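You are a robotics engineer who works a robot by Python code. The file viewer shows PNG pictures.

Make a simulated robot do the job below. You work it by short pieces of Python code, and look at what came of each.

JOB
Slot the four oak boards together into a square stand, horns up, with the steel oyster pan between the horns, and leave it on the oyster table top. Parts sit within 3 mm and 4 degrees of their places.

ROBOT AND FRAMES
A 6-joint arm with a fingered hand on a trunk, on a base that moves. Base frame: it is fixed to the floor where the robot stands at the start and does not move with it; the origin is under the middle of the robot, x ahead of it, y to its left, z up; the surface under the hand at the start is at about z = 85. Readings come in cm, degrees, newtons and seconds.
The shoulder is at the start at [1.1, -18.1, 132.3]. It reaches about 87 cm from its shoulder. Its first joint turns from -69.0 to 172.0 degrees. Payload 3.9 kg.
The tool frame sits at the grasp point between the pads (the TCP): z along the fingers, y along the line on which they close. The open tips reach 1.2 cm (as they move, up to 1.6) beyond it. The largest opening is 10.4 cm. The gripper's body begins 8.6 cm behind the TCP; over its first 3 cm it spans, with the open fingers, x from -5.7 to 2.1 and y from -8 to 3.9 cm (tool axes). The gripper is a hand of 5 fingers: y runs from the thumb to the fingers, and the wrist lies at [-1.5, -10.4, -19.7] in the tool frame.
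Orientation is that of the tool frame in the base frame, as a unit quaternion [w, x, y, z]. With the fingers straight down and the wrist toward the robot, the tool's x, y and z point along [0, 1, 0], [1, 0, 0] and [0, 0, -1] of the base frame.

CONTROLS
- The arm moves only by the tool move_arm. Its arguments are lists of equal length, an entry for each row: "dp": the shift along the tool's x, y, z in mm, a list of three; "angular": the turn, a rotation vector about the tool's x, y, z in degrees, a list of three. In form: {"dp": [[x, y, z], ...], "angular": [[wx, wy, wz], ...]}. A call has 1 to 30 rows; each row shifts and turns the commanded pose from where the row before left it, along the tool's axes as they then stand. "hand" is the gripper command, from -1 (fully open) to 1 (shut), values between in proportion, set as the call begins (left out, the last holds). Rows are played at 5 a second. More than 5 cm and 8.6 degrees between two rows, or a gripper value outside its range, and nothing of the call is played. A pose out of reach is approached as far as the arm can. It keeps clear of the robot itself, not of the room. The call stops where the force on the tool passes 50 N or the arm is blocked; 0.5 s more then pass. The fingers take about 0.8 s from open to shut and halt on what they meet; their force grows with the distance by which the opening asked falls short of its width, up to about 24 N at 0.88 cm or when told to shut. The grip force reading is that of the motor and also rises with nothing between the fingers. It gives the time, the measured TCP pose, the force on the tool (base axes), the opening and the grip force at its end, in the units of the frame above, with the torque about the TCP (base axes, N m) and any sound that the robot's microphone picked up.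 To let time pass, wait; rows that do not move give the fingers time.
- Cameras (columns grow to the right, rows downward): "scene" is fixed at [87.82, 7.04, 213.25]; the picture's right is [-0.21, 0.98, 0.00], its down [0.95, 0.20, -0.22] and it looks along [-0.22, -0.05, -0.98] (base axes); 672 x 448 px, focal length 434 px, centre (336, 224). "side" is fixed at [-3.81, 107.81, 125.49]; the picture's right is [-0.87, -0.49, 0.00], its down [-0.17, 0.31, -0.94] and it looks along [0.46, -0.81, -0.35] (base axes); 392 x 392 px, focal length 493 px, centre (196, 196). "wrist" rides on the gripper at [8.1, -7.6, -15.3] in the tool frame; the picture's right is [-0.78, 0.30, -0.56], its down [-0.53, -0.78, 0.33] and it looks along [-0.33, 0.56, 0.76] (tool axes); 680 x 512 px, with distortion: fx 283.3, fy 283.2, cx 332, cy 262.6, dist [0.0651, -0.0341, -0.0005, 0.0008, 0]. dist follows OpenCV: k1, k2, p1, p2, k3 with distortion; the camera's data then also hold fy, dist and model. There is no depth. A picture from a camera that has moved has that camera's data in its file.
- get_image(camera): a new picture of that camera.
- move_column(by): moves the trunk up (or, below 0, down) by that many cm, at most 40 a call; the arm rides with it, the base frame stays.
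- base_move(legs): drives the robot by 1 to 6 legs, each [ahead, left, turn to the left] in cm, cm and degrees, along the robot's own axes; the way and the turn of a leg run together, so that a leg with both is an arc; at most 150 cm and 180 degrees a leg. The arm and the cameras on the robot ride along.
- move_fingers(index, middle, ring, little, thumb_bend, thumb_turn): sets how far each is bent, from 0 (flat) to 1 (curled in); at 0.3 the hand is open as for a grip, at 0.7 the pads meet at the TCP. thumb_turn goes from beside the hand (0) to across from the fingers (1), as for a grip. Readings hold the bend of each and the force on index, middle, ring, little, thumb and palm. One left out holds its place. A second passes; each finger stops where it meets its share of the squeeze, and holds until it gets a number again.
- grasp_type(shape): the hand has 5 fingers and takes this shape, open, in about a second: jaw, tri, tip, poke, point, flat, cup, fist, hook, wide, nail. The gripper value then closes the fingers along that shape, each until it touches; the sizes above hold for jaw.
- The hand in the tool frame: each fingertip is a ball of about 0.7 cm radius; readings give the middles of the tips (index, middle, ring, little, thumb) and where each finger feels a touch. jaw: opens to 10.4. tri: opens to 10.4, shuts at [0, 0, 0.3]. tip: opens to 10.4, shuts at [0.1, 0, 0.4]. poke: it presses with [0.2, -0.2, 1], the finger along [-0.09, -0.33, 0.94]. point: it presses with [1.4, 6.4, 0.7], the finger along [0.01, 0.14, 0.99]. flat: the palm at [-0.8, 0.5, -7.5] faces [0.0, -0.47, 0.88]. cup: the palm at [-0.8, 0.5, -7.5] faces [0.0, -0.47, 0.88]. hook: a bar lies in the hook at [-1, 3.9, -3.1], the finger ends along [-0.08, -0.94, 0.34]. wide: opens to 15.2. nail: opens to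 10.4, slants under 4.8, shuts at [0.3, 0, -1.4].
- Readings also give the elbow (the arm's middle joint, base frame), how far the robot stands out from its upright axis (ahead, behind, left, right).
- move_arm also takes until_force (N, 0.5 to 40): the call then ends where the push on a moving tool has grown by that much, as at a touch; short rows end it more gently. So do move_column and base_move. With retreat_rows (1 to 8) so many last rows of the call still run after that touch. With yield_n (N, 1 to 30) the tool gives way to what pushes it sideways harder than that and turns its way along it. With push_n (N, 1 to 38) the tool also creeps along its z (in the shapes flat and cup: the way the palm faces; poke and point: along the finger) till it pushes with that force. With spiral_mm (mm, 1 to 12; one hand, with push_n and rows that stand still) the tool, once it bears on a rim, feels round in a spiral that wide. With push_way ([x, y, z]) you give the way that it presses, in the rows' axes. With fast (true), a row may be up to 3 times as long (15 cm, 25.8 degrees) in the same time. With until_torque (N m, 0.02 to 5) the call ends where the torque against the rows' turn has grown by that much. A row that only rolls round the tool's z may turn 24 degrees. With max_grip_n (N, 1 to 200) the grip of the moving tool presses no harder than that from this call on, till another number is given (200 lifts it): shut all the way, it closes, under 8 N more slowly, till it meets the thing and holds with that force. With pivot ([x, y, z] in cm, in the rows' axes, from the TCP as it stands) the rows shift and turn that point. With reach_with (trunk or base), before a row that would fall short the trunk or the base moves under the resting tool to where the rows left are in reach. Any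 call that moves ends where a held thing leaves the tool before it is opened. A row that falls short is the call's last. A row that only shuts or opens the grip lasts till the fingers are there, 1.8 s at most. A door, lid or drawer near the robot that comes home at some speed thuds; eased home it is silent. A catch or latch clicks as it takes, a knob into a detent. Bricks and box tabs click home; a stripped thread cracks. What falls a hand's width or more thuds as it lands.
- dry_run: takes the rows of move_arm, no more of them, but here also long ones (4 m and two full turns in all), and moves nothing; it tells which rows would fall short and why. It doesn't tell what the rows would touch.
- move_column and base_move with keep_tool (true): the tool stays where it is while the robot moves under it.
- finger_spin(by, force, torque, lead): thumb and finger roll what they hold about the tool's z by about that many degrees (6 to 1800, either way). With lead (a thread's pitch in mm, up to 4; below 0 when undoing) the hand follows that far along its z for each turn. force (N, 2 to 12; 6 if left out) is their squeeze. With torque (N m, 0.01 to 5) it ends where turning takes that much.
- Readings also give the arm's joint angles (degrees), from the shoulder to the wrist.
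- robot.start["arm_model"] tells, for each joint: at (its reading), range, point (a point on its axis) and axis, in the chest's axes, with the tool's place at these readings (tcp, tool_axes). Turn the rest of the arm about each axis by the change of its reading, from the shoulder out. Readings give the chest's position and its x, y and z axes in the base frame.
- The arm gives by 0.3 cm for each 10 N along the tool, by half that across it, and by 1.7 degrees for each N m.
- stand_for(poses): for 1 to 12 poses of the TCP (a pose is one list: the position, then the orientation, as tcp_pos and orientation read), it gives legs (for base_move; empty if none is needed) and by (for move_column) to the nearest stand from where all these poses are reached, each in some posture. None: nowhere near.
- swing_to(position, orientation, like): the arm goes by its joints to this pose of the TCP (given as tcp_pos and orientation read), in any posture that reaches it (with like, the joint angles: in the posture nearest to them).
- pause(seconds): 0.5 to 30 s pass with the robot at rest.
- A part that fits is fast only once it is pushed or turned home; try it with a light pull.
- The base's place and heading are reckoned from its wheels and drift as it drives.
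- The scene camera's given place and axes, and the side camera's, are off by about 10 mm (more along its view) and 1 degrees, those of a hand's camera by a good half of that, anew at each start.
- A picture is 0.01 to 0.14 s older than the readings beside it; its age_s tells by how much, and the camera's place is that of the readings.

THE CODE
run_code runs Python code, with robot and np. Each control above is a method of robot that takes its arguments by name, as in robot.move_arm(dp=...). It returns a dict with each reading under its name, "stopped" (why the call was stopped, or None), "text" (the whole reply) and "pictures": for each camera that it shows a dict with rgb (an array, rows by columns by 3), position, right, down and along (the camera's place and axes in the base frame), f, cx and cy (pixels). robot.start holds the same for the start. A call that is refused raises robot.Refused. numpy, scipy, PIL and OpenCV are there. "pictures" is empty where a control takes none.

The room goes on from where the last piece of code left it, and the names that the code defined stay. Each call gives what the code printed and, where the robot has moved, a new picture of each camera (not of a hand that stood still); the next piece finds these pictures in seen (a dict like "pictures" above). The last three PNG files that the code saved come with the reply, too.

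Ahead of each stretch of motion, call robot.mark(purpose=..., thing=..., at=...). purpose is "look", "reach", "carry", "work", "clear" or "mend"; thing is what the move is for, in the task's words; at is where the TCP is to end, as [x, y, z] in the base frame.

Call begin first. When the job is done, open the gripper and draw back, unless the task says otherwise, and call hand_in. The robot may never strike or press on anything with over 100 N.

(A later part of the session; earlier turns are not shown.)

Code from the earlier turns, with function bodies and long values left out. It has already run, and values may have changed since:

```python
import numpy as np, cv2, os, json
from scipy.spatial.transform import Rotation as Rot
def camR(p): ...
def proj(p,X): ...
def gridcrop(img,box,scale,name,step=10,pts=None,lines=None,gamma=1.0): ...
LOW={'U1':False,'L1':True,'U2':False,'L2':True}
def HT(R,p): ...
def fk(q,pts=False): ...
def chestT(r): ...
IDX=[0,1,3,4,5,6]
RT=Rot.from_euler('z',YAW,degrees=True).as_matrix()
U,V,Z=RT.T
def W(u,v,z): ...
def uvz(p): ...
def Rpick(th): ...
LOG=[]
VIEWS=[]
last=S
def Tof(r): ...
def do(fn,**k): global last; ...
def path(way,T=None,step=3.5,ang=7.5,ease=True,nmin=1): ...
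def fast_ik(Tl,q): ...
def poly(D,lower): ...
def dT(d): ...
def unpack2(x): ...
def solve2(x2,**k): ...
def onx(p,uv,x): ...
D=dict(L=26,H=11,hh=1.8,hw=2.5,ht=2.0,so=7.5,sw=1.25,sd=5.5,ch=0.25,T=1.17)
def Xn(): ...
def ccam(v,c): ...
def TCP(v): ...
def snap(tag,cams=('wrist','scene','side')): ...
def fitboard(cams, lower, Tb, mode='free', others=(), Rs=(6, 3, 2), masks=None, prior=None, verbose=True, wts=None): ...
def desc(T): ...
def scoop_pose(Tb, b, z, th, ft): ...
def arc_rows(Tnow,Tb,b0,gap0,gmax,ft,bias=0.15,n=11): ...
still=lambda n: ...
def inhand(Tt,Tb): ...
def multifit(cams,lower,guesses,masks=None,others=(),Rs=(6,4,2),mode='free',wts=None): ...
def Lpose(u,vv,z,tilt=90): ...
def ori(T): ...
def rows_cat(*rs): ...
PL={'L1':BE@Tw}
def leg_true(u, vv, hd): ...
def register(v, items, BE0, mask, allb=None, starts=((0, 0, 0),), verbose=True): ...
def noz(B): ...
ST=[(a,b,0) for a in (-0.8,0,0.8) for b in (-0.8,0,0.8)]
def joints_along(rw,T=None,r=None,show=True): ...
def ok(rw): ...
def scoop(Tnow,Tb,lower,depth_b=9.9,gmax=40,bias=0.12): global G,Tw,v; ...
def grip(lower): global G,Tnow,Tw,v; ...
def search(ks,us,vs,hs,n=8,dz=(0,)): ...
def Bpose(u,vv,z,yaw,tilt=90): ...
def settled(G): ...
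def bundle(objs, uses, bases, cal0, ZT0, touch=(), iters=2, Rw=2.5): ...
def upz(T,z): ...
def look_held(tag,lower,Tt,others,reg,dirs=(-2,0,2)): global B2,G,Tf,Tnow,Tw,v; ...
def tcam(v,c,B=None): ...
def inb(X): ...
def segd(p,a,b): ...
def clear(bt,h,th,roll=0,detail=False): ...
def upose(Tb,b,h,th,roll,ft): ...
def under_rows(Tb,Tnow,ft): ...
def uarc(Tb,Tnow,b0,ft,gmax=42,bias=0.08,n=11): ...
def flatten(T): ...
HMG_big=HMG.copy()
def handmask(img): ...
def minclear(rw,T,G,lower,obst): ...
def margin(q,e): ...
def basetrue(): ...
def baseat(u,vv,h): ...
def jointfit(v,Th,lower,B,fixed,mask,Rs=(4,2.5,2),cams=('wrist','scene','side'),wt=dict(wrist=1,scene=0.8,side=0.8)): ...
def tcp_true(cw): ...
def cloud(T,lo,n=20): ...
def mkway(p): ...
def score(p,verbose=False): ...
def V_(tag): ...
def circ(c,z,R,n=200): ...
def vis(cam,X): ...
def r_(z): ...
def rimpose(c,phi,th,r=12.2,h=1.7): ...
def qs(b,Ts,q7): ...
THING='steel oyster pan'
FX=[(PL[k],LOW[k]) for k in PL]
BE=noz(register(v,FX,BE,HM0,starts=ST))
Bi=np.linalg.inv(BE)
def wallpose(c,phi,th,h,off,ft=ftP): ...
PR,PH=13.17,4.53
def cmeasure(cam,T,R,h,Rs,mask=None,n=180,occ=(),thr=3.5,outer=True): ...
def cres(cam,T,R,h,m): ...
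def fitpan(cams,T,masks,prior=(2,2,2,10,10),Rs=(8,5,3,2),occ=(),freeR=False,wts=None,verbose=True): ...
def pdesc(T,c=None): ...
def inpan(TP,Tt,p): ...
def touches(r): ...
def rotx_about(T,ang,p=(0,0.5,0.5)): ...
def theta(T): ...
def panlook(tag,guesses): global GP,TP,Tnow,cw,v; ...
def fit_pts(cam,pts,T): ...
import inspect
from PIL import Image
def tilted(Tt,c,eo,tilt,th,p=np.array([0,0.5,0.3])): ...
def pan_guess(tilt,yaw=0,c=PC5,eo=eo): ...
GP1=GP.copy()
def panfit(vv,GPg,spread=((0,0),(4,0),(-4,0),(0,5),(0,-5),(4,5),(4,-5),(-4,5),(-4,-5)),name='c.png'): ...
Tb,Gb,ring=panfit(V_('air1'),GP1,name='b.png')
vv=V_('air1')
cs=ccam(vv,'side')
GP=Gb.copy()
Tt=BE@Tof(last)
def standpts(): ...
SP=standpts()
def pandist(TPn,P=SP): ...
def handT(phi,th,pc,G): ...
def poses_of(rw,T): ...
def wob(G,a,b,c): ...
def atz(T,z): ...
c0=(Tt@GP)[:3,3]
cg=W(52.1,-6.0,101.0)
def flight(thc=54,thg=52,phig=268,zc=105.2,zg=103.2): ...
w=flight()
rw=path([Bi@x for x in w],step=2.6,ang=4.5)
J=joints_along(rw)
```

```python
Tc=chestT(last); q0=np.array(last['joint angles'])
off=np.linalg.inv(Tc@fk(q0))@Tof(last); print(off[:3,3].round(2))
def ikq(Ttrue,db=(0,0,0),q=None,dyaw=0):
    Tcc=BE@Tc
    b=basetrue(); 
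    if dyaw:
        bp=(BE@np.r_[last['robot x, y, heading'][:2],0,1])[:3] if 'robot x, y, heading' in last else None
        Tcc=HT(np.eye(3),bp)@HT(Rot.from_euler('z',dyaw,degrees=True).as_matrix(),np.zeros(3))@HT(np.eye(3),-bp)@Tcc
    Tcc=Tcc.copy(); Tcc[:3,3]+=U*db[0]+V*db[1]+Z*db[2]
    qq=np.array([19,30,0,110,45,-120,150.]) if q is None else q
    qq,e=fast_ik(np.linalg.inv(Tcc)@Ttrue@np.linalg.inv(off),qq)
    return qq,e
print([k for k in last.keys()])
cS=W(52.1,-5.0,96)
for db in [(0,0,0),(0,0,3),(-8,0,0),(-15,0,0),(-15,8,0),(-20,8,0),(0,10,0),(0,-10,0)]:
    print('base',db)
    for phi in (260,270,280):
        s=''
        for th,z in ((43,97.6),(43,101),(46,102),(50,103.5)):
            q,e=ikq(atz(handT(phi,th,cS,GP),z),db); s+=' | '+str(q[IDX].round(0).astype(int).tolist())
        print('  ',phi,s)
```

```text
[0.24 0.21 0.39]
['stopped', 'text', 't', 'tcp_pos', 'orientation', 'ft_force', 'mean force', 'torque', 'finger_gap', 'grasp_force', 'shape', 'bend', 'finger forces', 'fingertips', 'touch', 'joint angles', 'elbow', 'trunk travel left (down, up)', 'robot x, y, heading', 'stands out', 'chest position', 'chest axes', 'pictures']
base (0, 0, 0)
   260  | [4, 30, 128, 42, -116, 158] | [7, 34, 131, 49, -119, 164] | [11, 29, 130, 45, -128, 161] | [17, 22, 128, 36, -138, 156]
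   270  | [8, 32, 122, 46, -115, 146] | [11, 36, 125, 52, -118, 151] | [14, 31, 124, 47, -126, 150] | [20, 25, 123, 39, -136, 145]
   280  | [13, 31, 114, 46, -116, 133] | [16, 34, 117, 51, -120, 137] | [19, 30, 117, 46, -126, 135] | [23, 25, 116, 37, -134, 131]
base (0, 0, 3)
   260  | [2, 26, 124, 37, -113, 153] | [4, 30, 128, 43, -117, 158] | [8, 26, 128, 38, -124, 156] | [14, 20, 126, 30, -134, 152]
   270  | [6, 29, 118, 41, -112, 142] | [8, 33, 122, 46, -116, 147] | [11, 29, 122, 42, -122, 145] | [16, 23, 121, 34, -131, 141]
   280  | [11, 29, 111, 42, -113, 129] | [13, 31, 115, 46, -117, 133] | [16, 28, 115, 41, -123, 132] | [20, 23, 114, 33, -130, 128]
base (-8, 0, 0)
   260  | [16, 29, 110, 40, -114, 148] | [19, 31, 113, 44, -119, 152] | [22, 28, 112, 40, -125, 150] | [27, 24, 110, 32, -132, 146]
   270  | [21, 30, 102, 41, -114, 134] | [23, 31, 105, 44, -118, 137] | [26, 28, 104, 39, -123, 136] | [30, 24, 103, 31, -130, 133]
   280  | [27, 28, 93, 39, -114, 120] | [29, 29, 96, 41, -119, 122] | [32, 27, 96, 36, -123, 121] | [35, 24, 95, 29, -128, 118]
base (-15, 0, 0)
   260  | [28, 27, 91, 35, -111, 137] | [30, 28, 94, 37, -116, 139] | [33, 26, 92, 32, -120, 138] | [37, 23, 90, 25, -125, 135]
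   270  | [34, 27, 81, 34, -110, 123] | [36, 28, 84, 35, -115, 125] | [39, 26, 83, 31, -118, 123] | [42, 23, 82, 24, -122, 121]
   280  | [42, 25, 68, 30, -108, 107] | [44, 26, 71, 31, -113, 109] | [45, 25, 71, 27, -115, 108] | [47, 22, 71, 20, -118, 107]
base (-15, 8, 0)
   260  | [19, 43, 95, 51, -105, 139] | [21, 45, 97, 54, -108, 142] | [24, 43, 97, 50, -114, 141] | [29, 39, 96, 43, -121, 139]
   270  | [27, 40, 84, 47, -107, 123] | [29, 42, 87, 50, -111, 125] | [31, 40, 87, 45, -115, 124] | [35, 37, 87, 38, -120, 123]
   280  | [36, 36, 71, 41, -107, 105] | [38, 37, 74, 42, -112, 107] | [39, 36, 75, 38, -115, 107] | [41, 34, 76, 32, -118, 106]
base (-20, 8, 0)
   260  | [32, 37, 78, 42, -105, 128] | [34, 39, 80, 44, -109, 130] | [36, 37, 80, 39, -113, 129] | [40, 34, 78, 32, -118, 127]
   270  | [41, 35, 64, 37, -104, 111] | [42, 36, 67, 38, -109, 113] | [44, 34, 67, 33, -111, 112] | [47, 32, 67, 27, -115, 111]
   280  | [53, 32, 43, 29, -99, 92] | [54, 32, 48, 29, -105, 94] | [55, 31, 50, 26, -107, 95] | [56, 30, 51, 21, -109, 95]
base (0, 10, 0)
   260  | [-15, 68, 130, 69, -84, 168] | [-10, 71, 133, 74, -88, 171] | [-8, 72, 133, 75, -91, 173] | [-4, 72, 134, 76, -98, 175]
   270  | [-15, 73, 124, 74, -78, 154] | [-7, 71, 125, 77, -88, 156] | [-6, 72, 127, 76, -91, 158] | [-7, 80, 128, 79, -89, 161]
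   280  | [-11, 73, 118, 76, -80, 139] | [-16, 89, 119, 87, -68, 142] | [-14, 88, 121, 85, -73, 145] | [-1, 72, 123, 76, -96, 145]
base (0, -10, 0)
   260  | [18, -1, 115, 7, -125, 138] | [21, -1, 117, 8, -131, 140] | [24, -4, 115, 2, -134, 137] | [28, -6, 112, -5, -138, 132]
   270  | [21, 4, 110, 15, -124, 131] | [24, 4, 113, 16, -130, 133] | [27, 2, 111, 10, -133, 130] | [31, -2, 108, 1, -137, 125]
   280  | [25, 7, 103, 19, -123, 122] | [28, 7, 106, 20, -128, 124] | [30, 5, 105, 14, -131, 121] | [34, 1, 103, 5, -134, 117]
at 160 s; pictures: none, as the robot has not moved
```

```python
def poseT(phi,th,u,v_,z): return HT(Rot.from_euler('z',phi-90,degrees=True).as_matrix()@Rpick(th),W(u,v_,z))
for (u_,v_) in ((73.9,-32.6),(71,-32.6),(71,-36),(68,-36),(74,-36),(68,-32.6),(68,-39)):
    s=''
    for phi in (235,250,266):
        q,e=ikq(poseT(phi,50,u_,v_,103.8),q=q0); s+=' | '+str(q[IDX].round(0).astype(int).tolist())
    q,e=ikq(poseT(266,43,u_,v_,97.6),q=q); s+=' || '+str(q[IDX].round(0).astype(int).tolist())
    print(u_,v_,s)
print(basetrue())
for fn,k,r in LOG:
    if fn=='base_move': print(k,r['t'],r['robot x, y, heading'],r['stopped'])
ts=[r['t'] for fn,k,r in LOG if 't' in r]
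print([(round(LOG[i][2]['t']-LOG[i-1][2]['t'],1),LOG[i][1]['legs']) for i in range(1,len(LOG)) if LOG[i][0]=='base_move'])
```

```text
73.9 -32.6  | [39, 42, 74, 37, -113, 147] | [41, 42, 70, 37, -113, 130] | [45, 42, 64, 34, -112, 110] || [39, 43, 59, 43, -101, 109]
71 -32.6  | [30, 47, 86, 47, -114, 155] | [32, 47, 82, 46, -114, 138] | [35, 46, 77, 44, -114, 119] || [28, 48, 73, 52, -101, 117]
71 -36  | [27, 53, 85, 52, -111, 155] | [29, 53, 81, 51, -111, 137] | [33, 51, 76, 48, -112, 117] || [26, 52, 71, 56, -99, 114]
68 -36  | [16, 62, 95, 64, -105, 164] | [18, 61, 92, 64, -106, 146] | [21, 59, 88, 61, -108, 126] || [14, 59, 83, 66, -94, 122]
74 -36  | [37, 47, 73, 41, -112, 145] | [40, 46, 68, 40, -111, 127] | [44, 45, 61, 36, -110, 107] || [39, 46, 56, 45, -99, 105]
68 -32.6  | [21, 54, 96, 56, -112, 164] | [23, 54, 93, 56, -112, 147] | [26, 52, 89, 55, -113, 128] || [17, 54, 85, 61, -98, 125]
68 -39  | [9, 70, 94, 71, -98, 163] | [12, 68, 91, 70, -100, 145] | [17, 65, 86, 66, -104, 125] || [11, 63, 80, 71, -91, 120]
[[  0.59413283  -0.80436695   0.           7.26568977]
 [  0.80436695   0.59413283   0.         -13.50985844]
 [  0.           0.           1.           0.        ]
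 [  0.           0.           0.           1.        ]]
{'legs': [[-1.6431675733830358, 17.42634812935816, 36.8]]} 3.5 [-6.67, 15.82, 37.9] None
{'legs': [[1.5018389678676647, 31.35833578273891, 26.889542881954092]]} 32.6 [-30.44, 36.45, 66.1] None
{'legs': [[-6.186829215710882, -12.277142558131139, -11.525448652469763]]} 51.0 [-23.09, 25.4, 54.1] None
{'legs': [[-8.856328476020794, -26.965815418512502, -4.7849411704223215]]} 80.1 [-7.88, 1.87, 49.0] None
{'legs': [[-2.0335054888344084, -21.426039170642003, 5.494351250296127]]} 129.5 [8.13, -13.06, 55.2] None
[(2.6, [[-1.6431675733830358, 17.42634812935816, 36.8]]), (2.3, [[1.5018389678676647, 31.35833578273891, 26.889542881954092]]), (2.2, [[-6.186829215710882, -12.277142558131139, -11.525448652469763]]), (3.1, [[-8.856328476020794, -26.965815418512502, -4.7849411704223215]]), (2.6, [[-2.0335054888344084, -21.426039170642003, 5.494351250296127]])]
at 160 s; pictures: none, as the robot has not moved
```

```python
im=V_('air1')['scene']['rgb'].astype(float)/255
Image.fromarray((np.clip(im**0.38,0,1)*255).astype(np.uint8)[:260]).resize((1344,520),Image.LANCZOS).save('a.png')
w=[poseT(221,55.5,73.4,-32.8,99.3),poseT(232,51.5,71.8,-33.8,103.0),poseT(250,50.3,70.3,-34.7,103.9),poseT(266,50,69.5,-35.1,103.9)]
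rw1=path([Bi@x for x in w],step=2.4,ang=6.0); print(len(rw1['dp']),ok(rw1)); J=joints_along(rw1)
for T,q in zip(poses_of(rw1,Tof(last)),J):
    Tp=BE@T@GP
    dw=min(pandist(BE@T@wob(GP,a,b,c)) for a in (0,-4,4) for b in (0,) for c in (-10,0,10))
    print(uvz((BE@T)[:3,3]).round(1),uvz(Tp[:3,3]).round(1),'tilt %.1f'%np.degrees(np.arccos(Tp[2,2])),'clear %.1f wob %.1f'%(pandist(Tp),dw),q.round(0))
Te=w[-1]; dlt=W(52.1,-5.6,0)-(Te@GP)[:3,3]; dlt[2]=0; print(uvz(dlt))
for s in np.linspace(0,1,9):
    T=Te.copy(); T[:3,3]+=s*dlt
    print(round(s,2),'clear %.1f'%pandist(T@GP),'wob %.1f'%min(pandist(T@wob(GP,a,0,c)) for a in (0,-3,3) for c in (-8,0,8)))
```

```text
12 True
q min [  28.   33.   59.   23. -115.  122.] max [  41.   53.   84.   52. -108.  158.] end [  29.   53.   83.   52. -112.  122.]
[ 73.9 -32.5  95.4] [ 81.6 -24.8  90.9] tilt 14.7 clear 7.1 wob 4.4 [  41.   33.   59.   23. -108.  155.]
[ 73.7 -32.6  97.1] [ 81.5 -24.8  92.8] tilt 13.7 clear 7.3 wob 4.7 [  40.   35.   63.   25. -110.  157.]
[ 73.4 -32.8  99.3] [ 81.1 -24.9  95.2] tilt 12.5 clear 7.6 wob 5.1 [  39.   37.   68.   29. -113.  158.]
[ 72.7 -33.2 101.4] [ 79.8 -24.5  97.7] tilt 10.6 clear 6.8 wob 4.5 [  36.   41.   75.   35. -115.  156.]
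[ 71.9 -33.8 102.9] [ 78.2 -24.4  99.6] tilt 8.7 clear 5.9 wob 3.8 [  33.   45.   81.   42. -114.  155.]
[ 71.3 -34.1 103.4] [ 76.7 -24.1 100.2] tilt 8.2 clear 4.9 wob 2.9 [  31.   48.   82.   45. -114.  151.]
[ 70.8 -34.4 103.7] [ 75.2 -23.9 100.6] tilt 7.8 clear 4.0 wob 2.0 [  30.   49.   84.   48. -113.  146.]
[ 70.4 -34.6 103.9] [ 73.7 -23.8 100.8] tilt 7.5 clear 3.3 wob 1.2 [  29.   51.   84.   50. -113.  141.]
[ 70.1 -34.8 103.9] [ 72.3 -23.7 100.9] tilt 7.3 clear 2.6 wob 0.5 [  28.   52.   84.   52. -112.  135.]
[ 69.8 -35.  103.9] [ 70.9 -23.6 100.9] tilt 7.2 clear 2.2 wob 0.0 [  28.   52.   83.   52. -112.  129.]
[ 69.6 -35.1 103.9] [ 69.9 -23.7 100.9] tilt 7.1 clear 2.0 wob -0.2 [  28.   53.   83.   52. -112.  124.]
[ 69.5 -35.1 103.9] [ 69.4 -23.7 100.9] tilt 7.1 clear 2.0 wob -0.2 [  29.   53.   83.   52. -112.  122.]
[-17.29471315  18.10112886   0.        ]
0.0 clear 2.0 wob 0.2
0.12 clear 2.0 wob 0.5
0.25 clear 2.2 wob 1.0
0.38 clear 2.4 wob 1.5
0.5 clear 2.6 wob 1.6
0.62 clear 2.8 wob 1.6
0.75 clear 2.7 wob 1.6
0.88 clear 2.4 wob 1.1
1.0 clear 2.6 wob 1.1
at 160 s; pictures: scene, wrist, side, a.png
```

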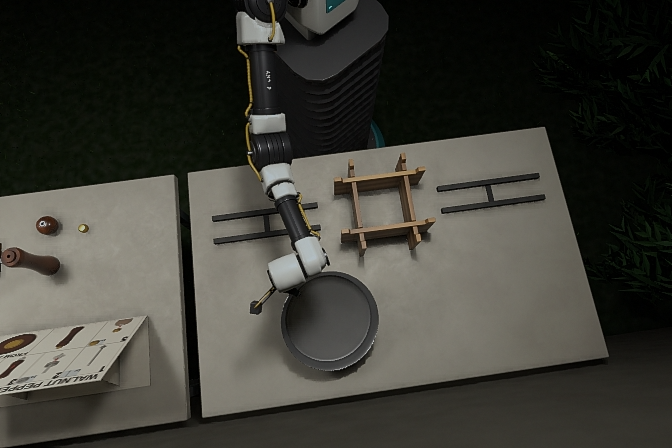

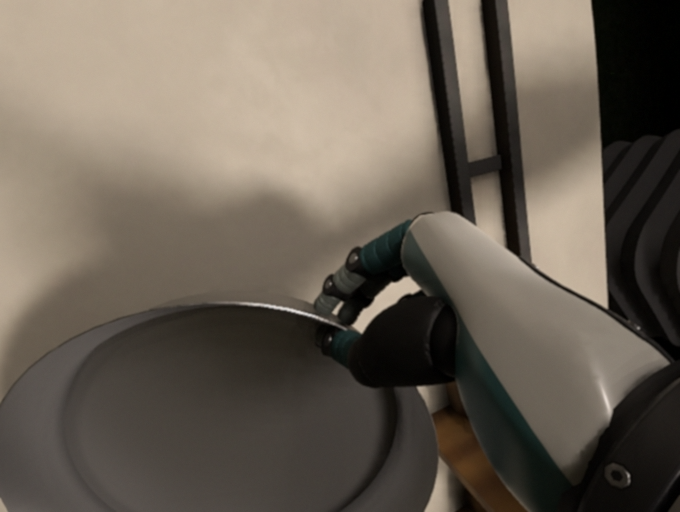

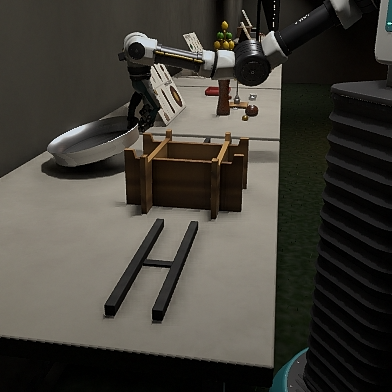

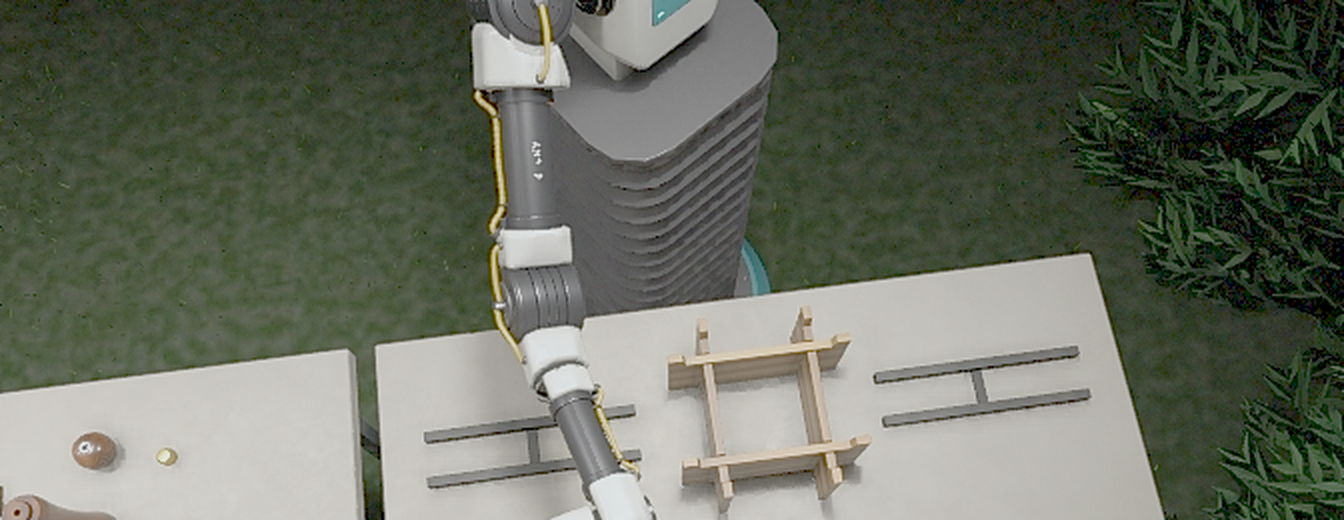

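```python
w=[poseT(221,54.3,73.4,-32.9,99.3),poseT(232,50.3,71.7,-34.0,103.0),poseT(250,49.4,70.2,-34.9,104.1),poseT(266,49.3,69.5,-35.3,104.2)]
rw1=path([Bi@x for x in w],step=2.4,ang=6.0); print(len(rw1['dp'])); assert ok(rw1); J=joints_along(rw1)
assert J[:,4].min()>-114.2
robot.mark(purpose='carry',thing=THING,at=(Bi@w[-1])[:3,3].round(1).tolist())
r=do('move_arm',**rw1); vv=snap('air2'); print(r['fingertips'][:2],r['fingertips'][4],[t.tolist() for t in touches(r)])
TP,GP2,ring=panfit(vv,GP,name='a.png')
cs=ccam(vv,'side'); gridcrop(vv['side']['rgb'],(70,50,260,220),5,'b.png',20,lines=vis(cs,ring),gamma=0.7)
old=[x for x in VIEWS if 'scene' in x and x['r']['robot x, y, heading'][1]>30][0]
Image.fromarray((np.clip((old['scene']['rgb']/255)**0.38,0,1)*255).astype(np.uint8)[:260]).resize((1344,520),Image.LANCZOS).save('c.png')
```

```text
12
q min [  27.   34.   59.   23. -113.  122.] max [  41.   54.   85.   54. -108.  159.] end [  28.   54.   83.   54. -111.  122.]
stop: None | t 163.2 uvz [ 71.06 -33.05 104.19] F [0.7, 0.2, -5.5] M [-0.56, -0.27, 0.02] gap 0.45 grip 24.3 ff [15.4, 18.0, 0.1, 0.0, 26.7, 0.0] q [28.7, 53.1, 0.0, 82.4, 53.3, -111.8, 122.3]
[[0.94, 0.91, 0.36], [-0.94, 1.26, 0.35]] [0.0, -0.87, 0.36] [[0.82, 0.64, 0.55], [-0.54, 0.87, 1.07], [0.01, -0.61, -0.55]]
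pan n [33, 171, 180] med [0.79, 0.23, 0.15] R 13.17 sd [0.02 0.01 0.01 0.1  0.1 ]
339 bottom centre [ 69.11 -23.7  101.17] tilt toward u 2.05 v 7.03 lowest z 99.69
  level-theta 42.2 roll 1.5 centre in tool [-1.35 -6.69  9.75] tips [(12.27, 0.74), (12.31, 0.44), (10.94, 2.03)]
at 163 s; pictures: scene, wrist, side, a.png, b.png, c.png
```

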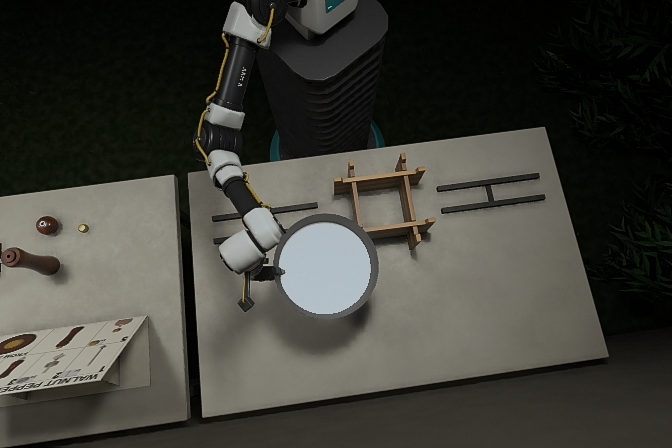

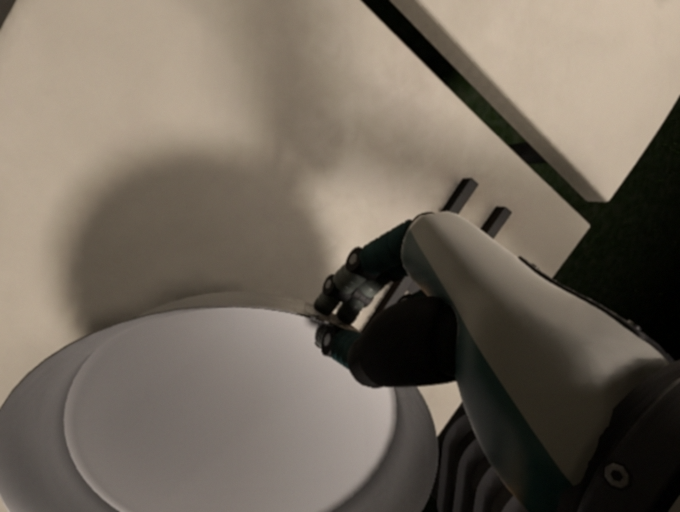

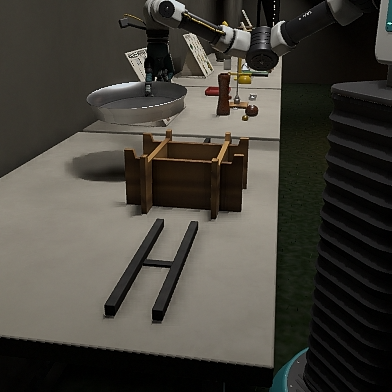

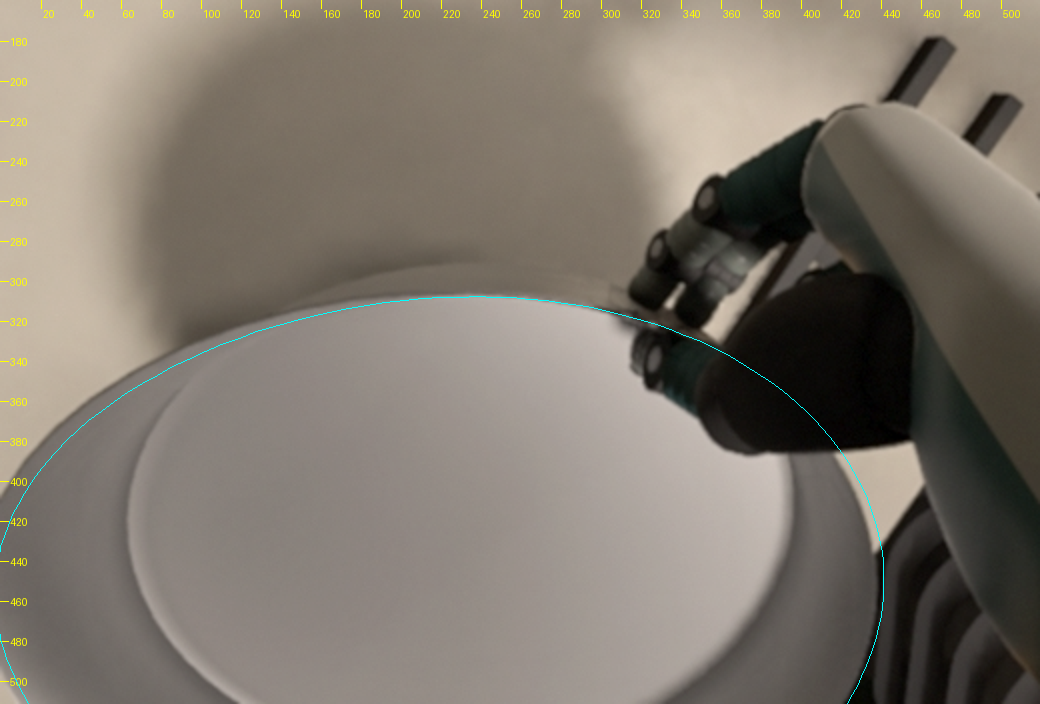

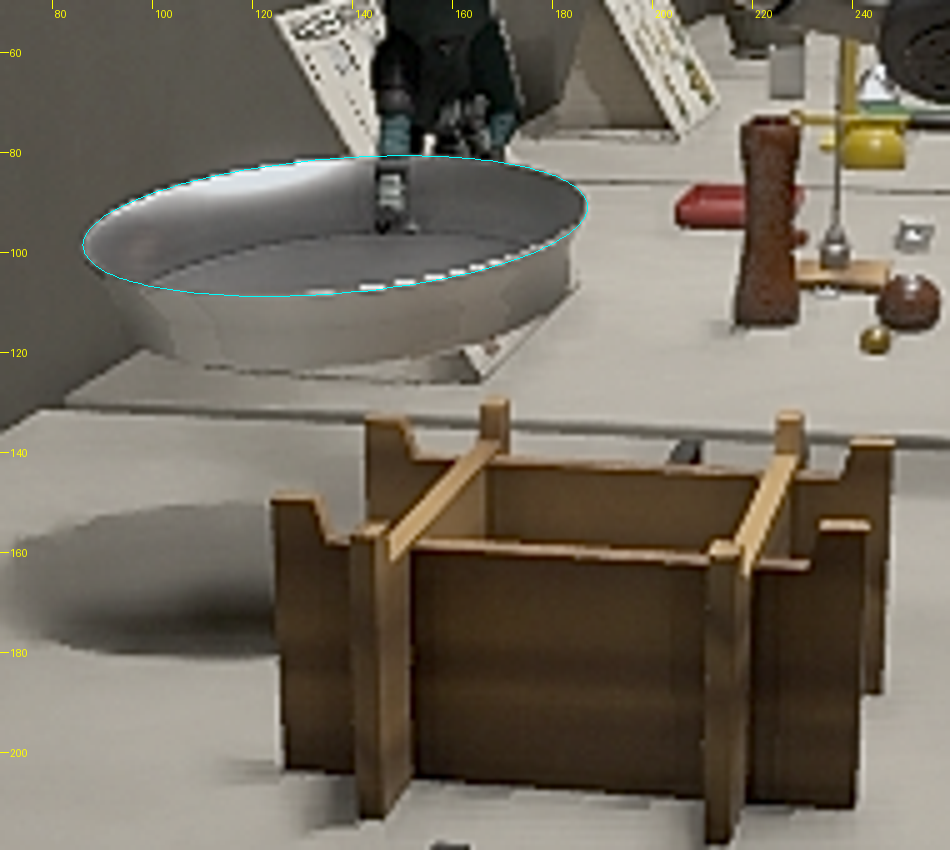

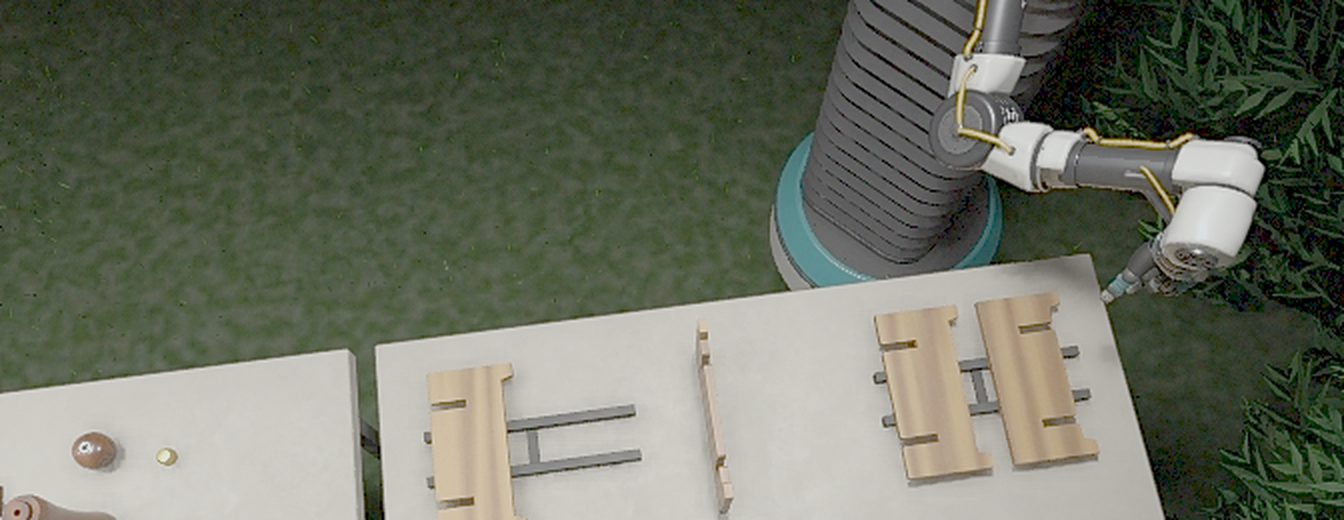

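```python
B=basetrue(); dlt=W(52.1,-5.5,0)-TP[:3,3]; dlt[2]=0
leg=[float(B[:3,0]@dlt),float(B[:3,1]@dlt),0.0]; print(leg)
robot.mark(purpose='carry',thing=THING,at=(np.array(last['tcp_pos'])+Bi[:3,:3]@dlt).round(1).tolist())
r=do('base_move',legs=[leg]); vv=snap('air3'); print(r['fingertips'][:2],r['fingertips'][4],[t.tolist() for t in touches(r)]); print(r['robot x, y, heading'])
Image.fromarray(vv['scene']['rgb'][120:300,290:470]).resize((1080,1080),Image.LANCZOS).save('a.png')
Image.fromarray(vv['side']['rgb'][40:230,100:290]).resize((1140,1140),Image.LANCZOS).save('b.png')
```

```text
[-4.021600374173724, 24.580168604540923, 0.0]
stop: None | t 165.6 uvz [ 53.47 -14.95 104.17] F [-0.3, 0.8, -5.9] M [-0.56, -0.24, 0.06] gap 0.45 grip 23.8 ff [14.5, 18.0, 0.0, 0.0, 26.4, 0.0] q [28.5, 53.3, 0.0, 82.5, 53.5, -111.7, 122.1]
[[0.81, 0.93, 0.32], [-0.94, 1.17, 0.28]] [0.0, -0.87, 0.36] [[0.76, 0.62, 0.61], [-0.58, 0.91, 0.98], [0.11, -0.59, -0.49]]
[-14.5, -1.96, 55.3]
at 166 s; pictures: scene, wrist, side, a.png, b.png
```

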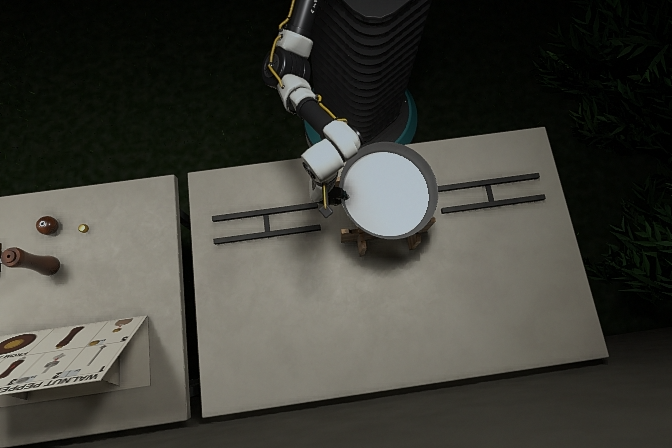

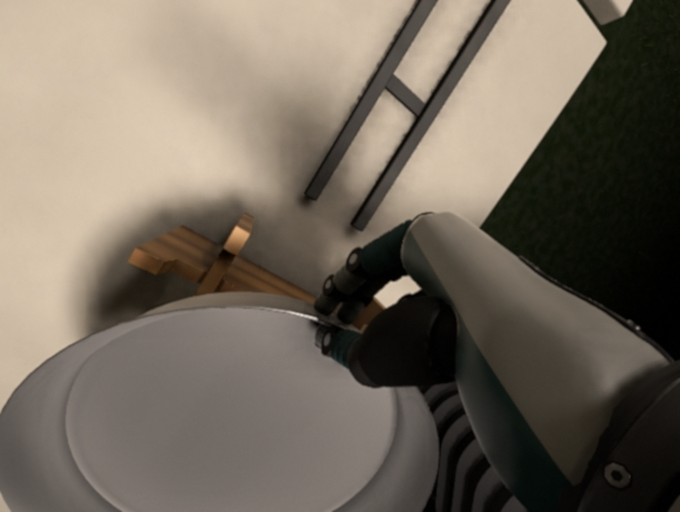

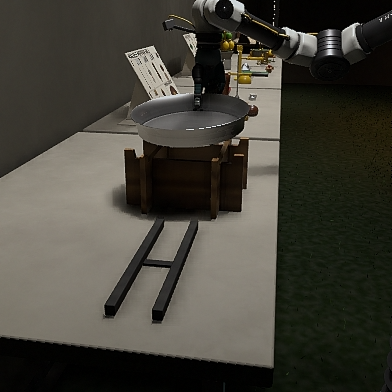

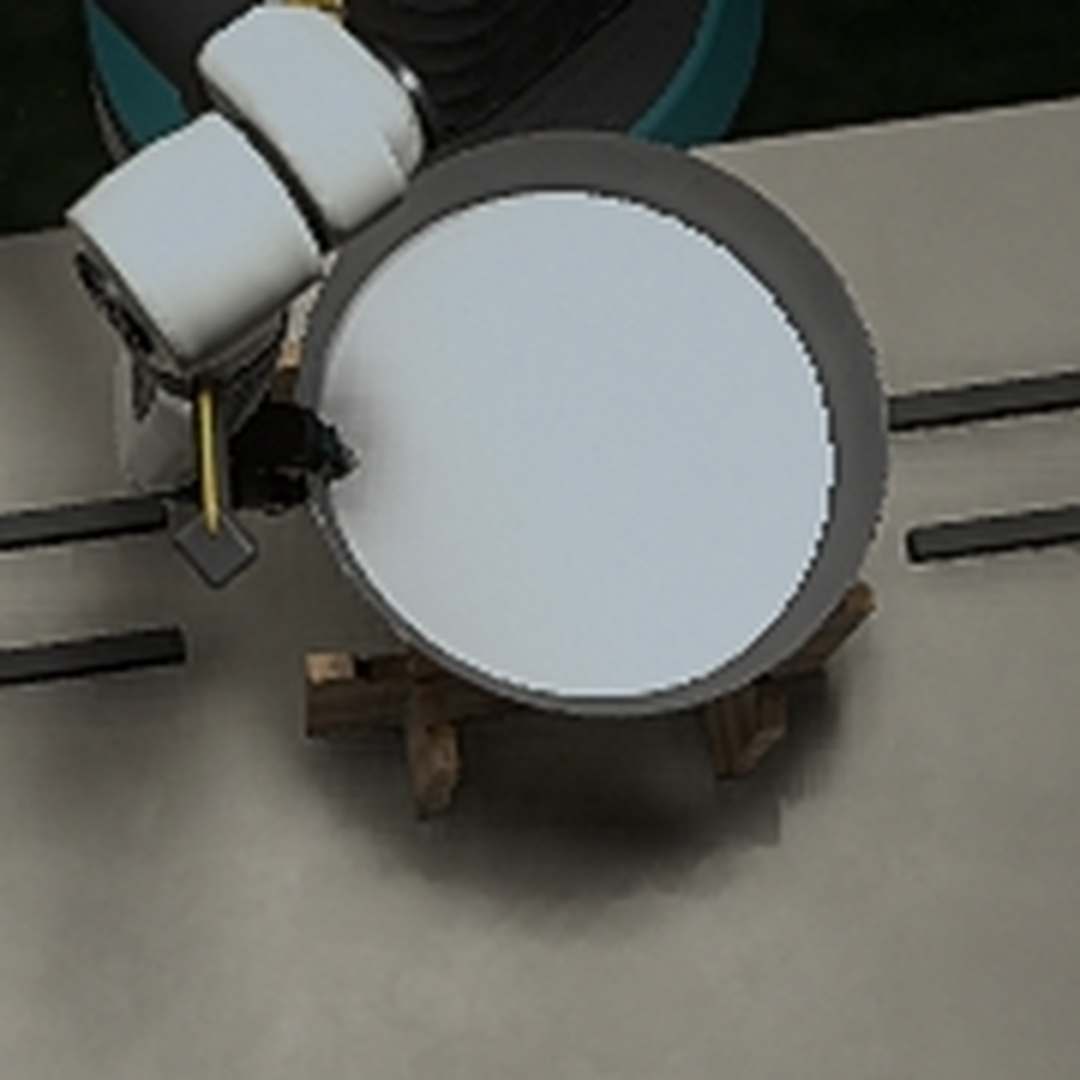

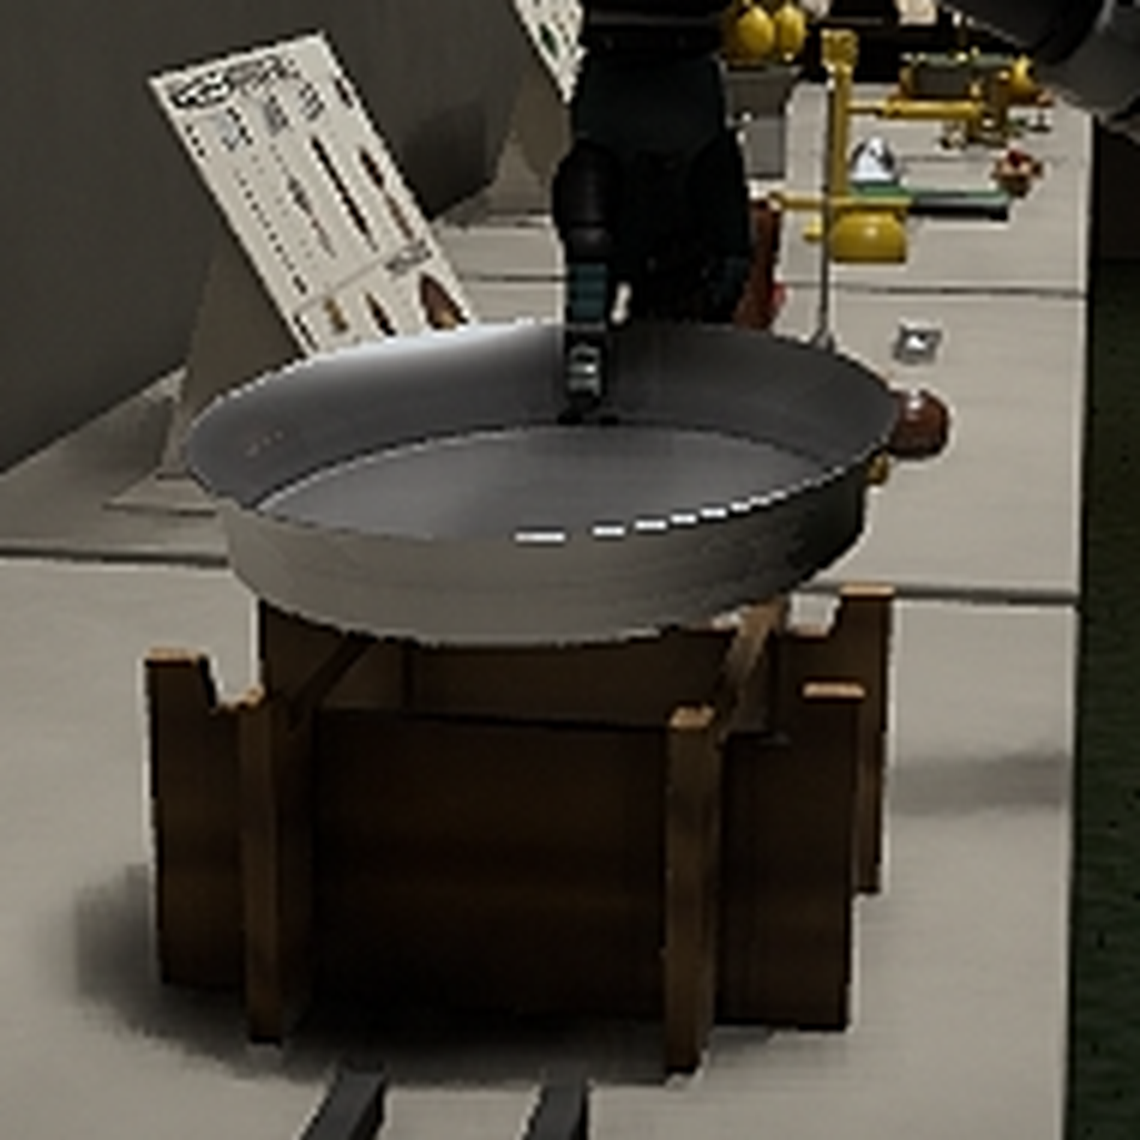

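```python
vv=V_('air3'); Tn=TCP(vv)
def fixedpan(vv,g):
    cams=[ccam(vv,'scene'),ccam(vv,'side')]; best=None
    for du,dv in ((0,0),(0.6,0),(-0.6,0),(0,0.6),(0,-0.6)):
        gg=g.copy(); gg[:3,3]+=U*du+V*dv
        T,ms=fitpan(cams,gg,[None,None],occ=FX,verbose=False)
        sc=sum((np.abs(cres(c,T,PR,PH,m))<0.5).sum() for c,m in zip(cams,ms) if len(m))
        if best is None or sc>best[0]: best=(sc,T)
    T,ms=fitpan(cams,best[1],[None,None],occ=FX,Rs=(1.5,)); print('fixed',best[0],pdesc(T)); return T
def ringof(T,R=None,h=None):
    t=np.linspace(0,2*np.pi,240); R=PR if R is None else R; h=PH if h is None else h
    return np.c_[R*np.cos(t),R*np.sin(t),h+0*t]@T[:3,:3].T+T[:3,3]
TF=fixedpan(vv,BE@Tn@GP)
cs=ccam(vv,'scene'); gridcrop(vv['scene']['rgb'],(320,130,460,270),7,'a.png',20,lines=vis(cs,ringof(TF)),gamma=0.7)
cs=ccam(vv,'side'); gridcrop(vv['side']['rgb'],(115,80,265,180),7,'b.png',20,lines=vis(cs,ringof(TF)),gamma=0.7)
```

```text
pan n [179, 178] med [0.16, 0.19] R 13.17 sd [0.01 0.02 0.01 0.06 0.08]
fixed 290 bottom centre [ 51.68  -5.   101.18] tilt toward u 2.15 v 7.28
at 166 s; pictures: a.png, b.png
```

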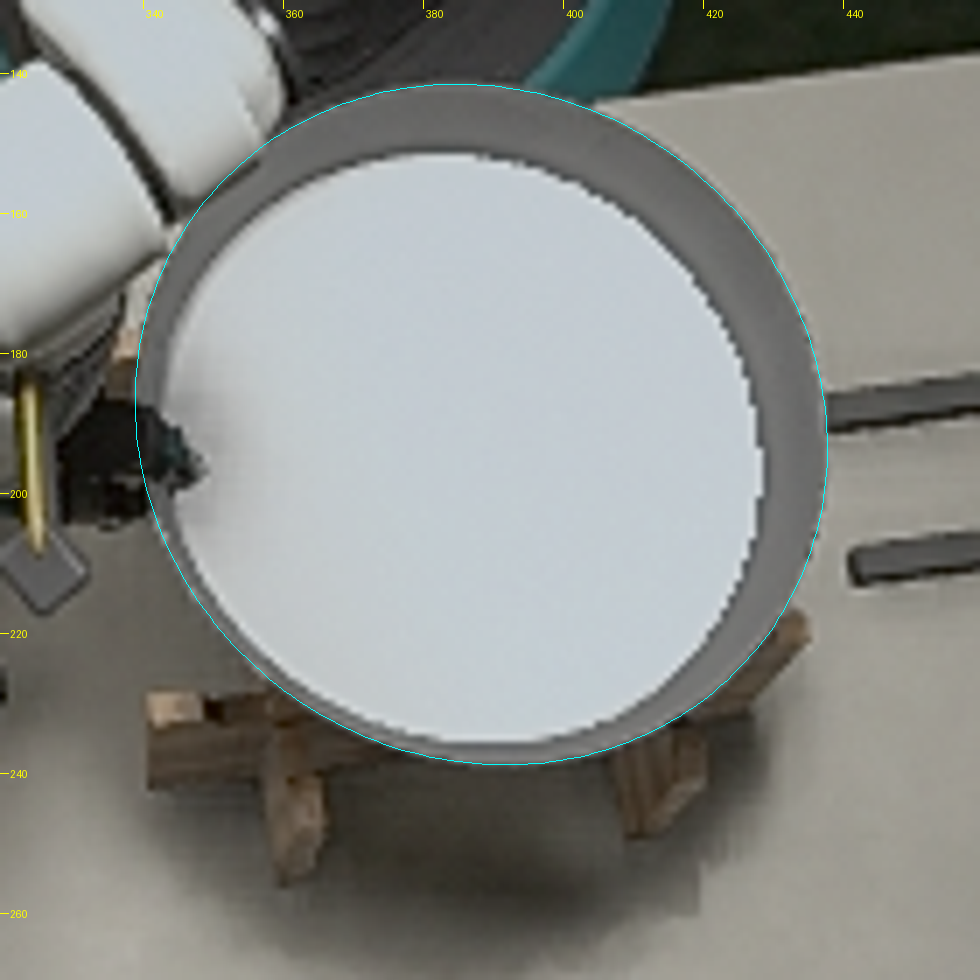

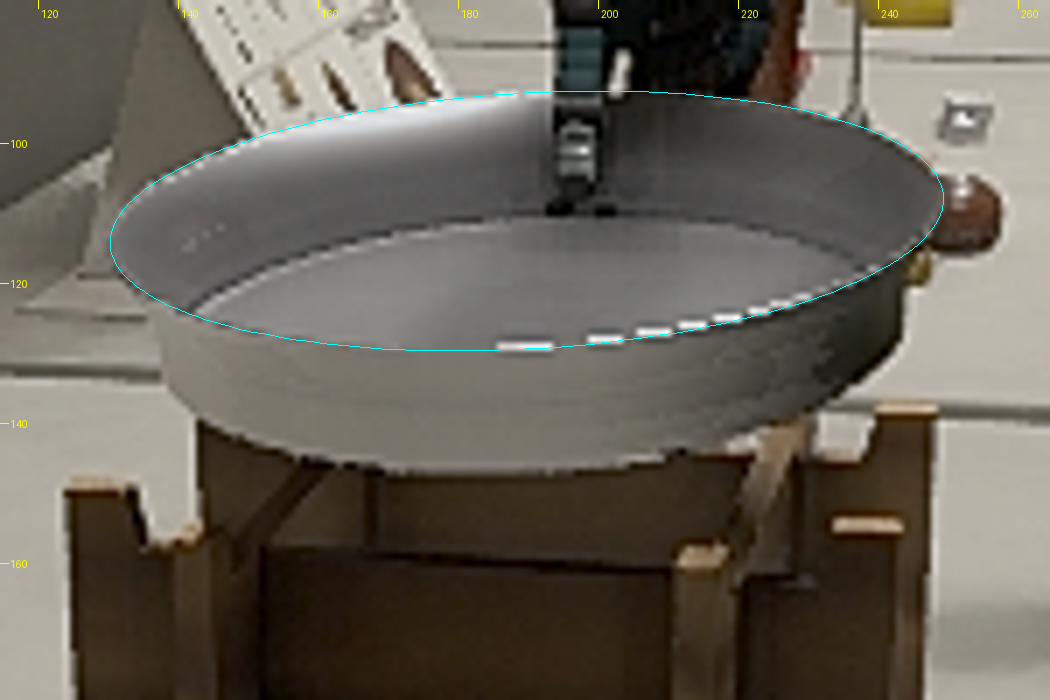

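```python
import cv2
def panmask(cw,T,grow=5):
    m=np.zeros((512,680),np.uint8)
    P=np.vstack([ringof(T),ringof(T,11.7,0)]); o=np.array(cw['position']); cz=(P-o)@camR(cw).T
    okk=(cz[:,2]>2)&(np.hypot(cz[:,0],cz[:,1])<2.0*cz[:,2])
    uv=proj(cw,P[okk]); hull=cv2.convexHull(uv.astype(np.float32)).astype(np.int32); cv2.fillConvexPoly(m,hull,1)
    return cv2.dilate(m,np.ones((2*grow+1,2*grow+1),np.uint8))
cw=tcam(vv,'wrist',BE)
TW,ms=fitpan([cw],BE@Tn@GP,[HMG_big],occ=()); print('wrist only (old BE)',pdesc(TW)); GW=np.linalg.inv(BE@Tn)@TW; print(GW[:3,3].round(2),GP[:3,3].round(2))
mk=((panmask(cw,TW)>0)|(HMG_big>0)).astype(np.uint8)
BE2=register(vv,FX,BE,mk,starts=ST)
TW2=BE2@Tn@GW; print('wrist only (new BE)',pdesc(TW2))
cw2=tcam(vv,'wrist',BE2)
def standlines(c):
    out=[]
    for k in PL:
        P=poly(D,LOW[k])
        for s in (-0.6,0.6):
            Q=np.vstack([np.linspace(a,b,12) for a,b in zip(P,np.roll(P,-1,0))]); X=np.c_[Q,s+0*Q[:,0]]@PL[k][:3,:3].T+PL[k][:3,3]
            out+=list(vis(c,X))
    return out
gridcrop(vv['wrist']['rgb'],(100,190,430,350),4,'a.png',20,lines=standlines(cw2)+list(vis(cw2,ringof(TW2))),gamma=0.7)
gridcrop(vv['wrist']['rgb'],(0,160,520,512),2.2,'b.png',20,lines=list(vis(cw2,ringof(TW2))),gamma=0.7)
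```

```text
pan n [54] med [0.13] R 13.17 sd [0.01 0.01 0.04 0.2  0.16]
wrist only (old BE) bottom centre [ 52.09  -4.96 101.38] tilt toward u 2.63 v 6.77
[-1.06 -6.79  9.75] [-0.9  -6.79  9.58]
register inliers 195 of 222 med 0.17 shift [-0.39 -0.14  0.03] yaw -1.83 z 0.03
wrist only (new BE) bottom centre [ 51.75  -5.07 101.41] tilt toward u 2.65 v 6.76
at 166 s; pictures: a.png, b.png
```

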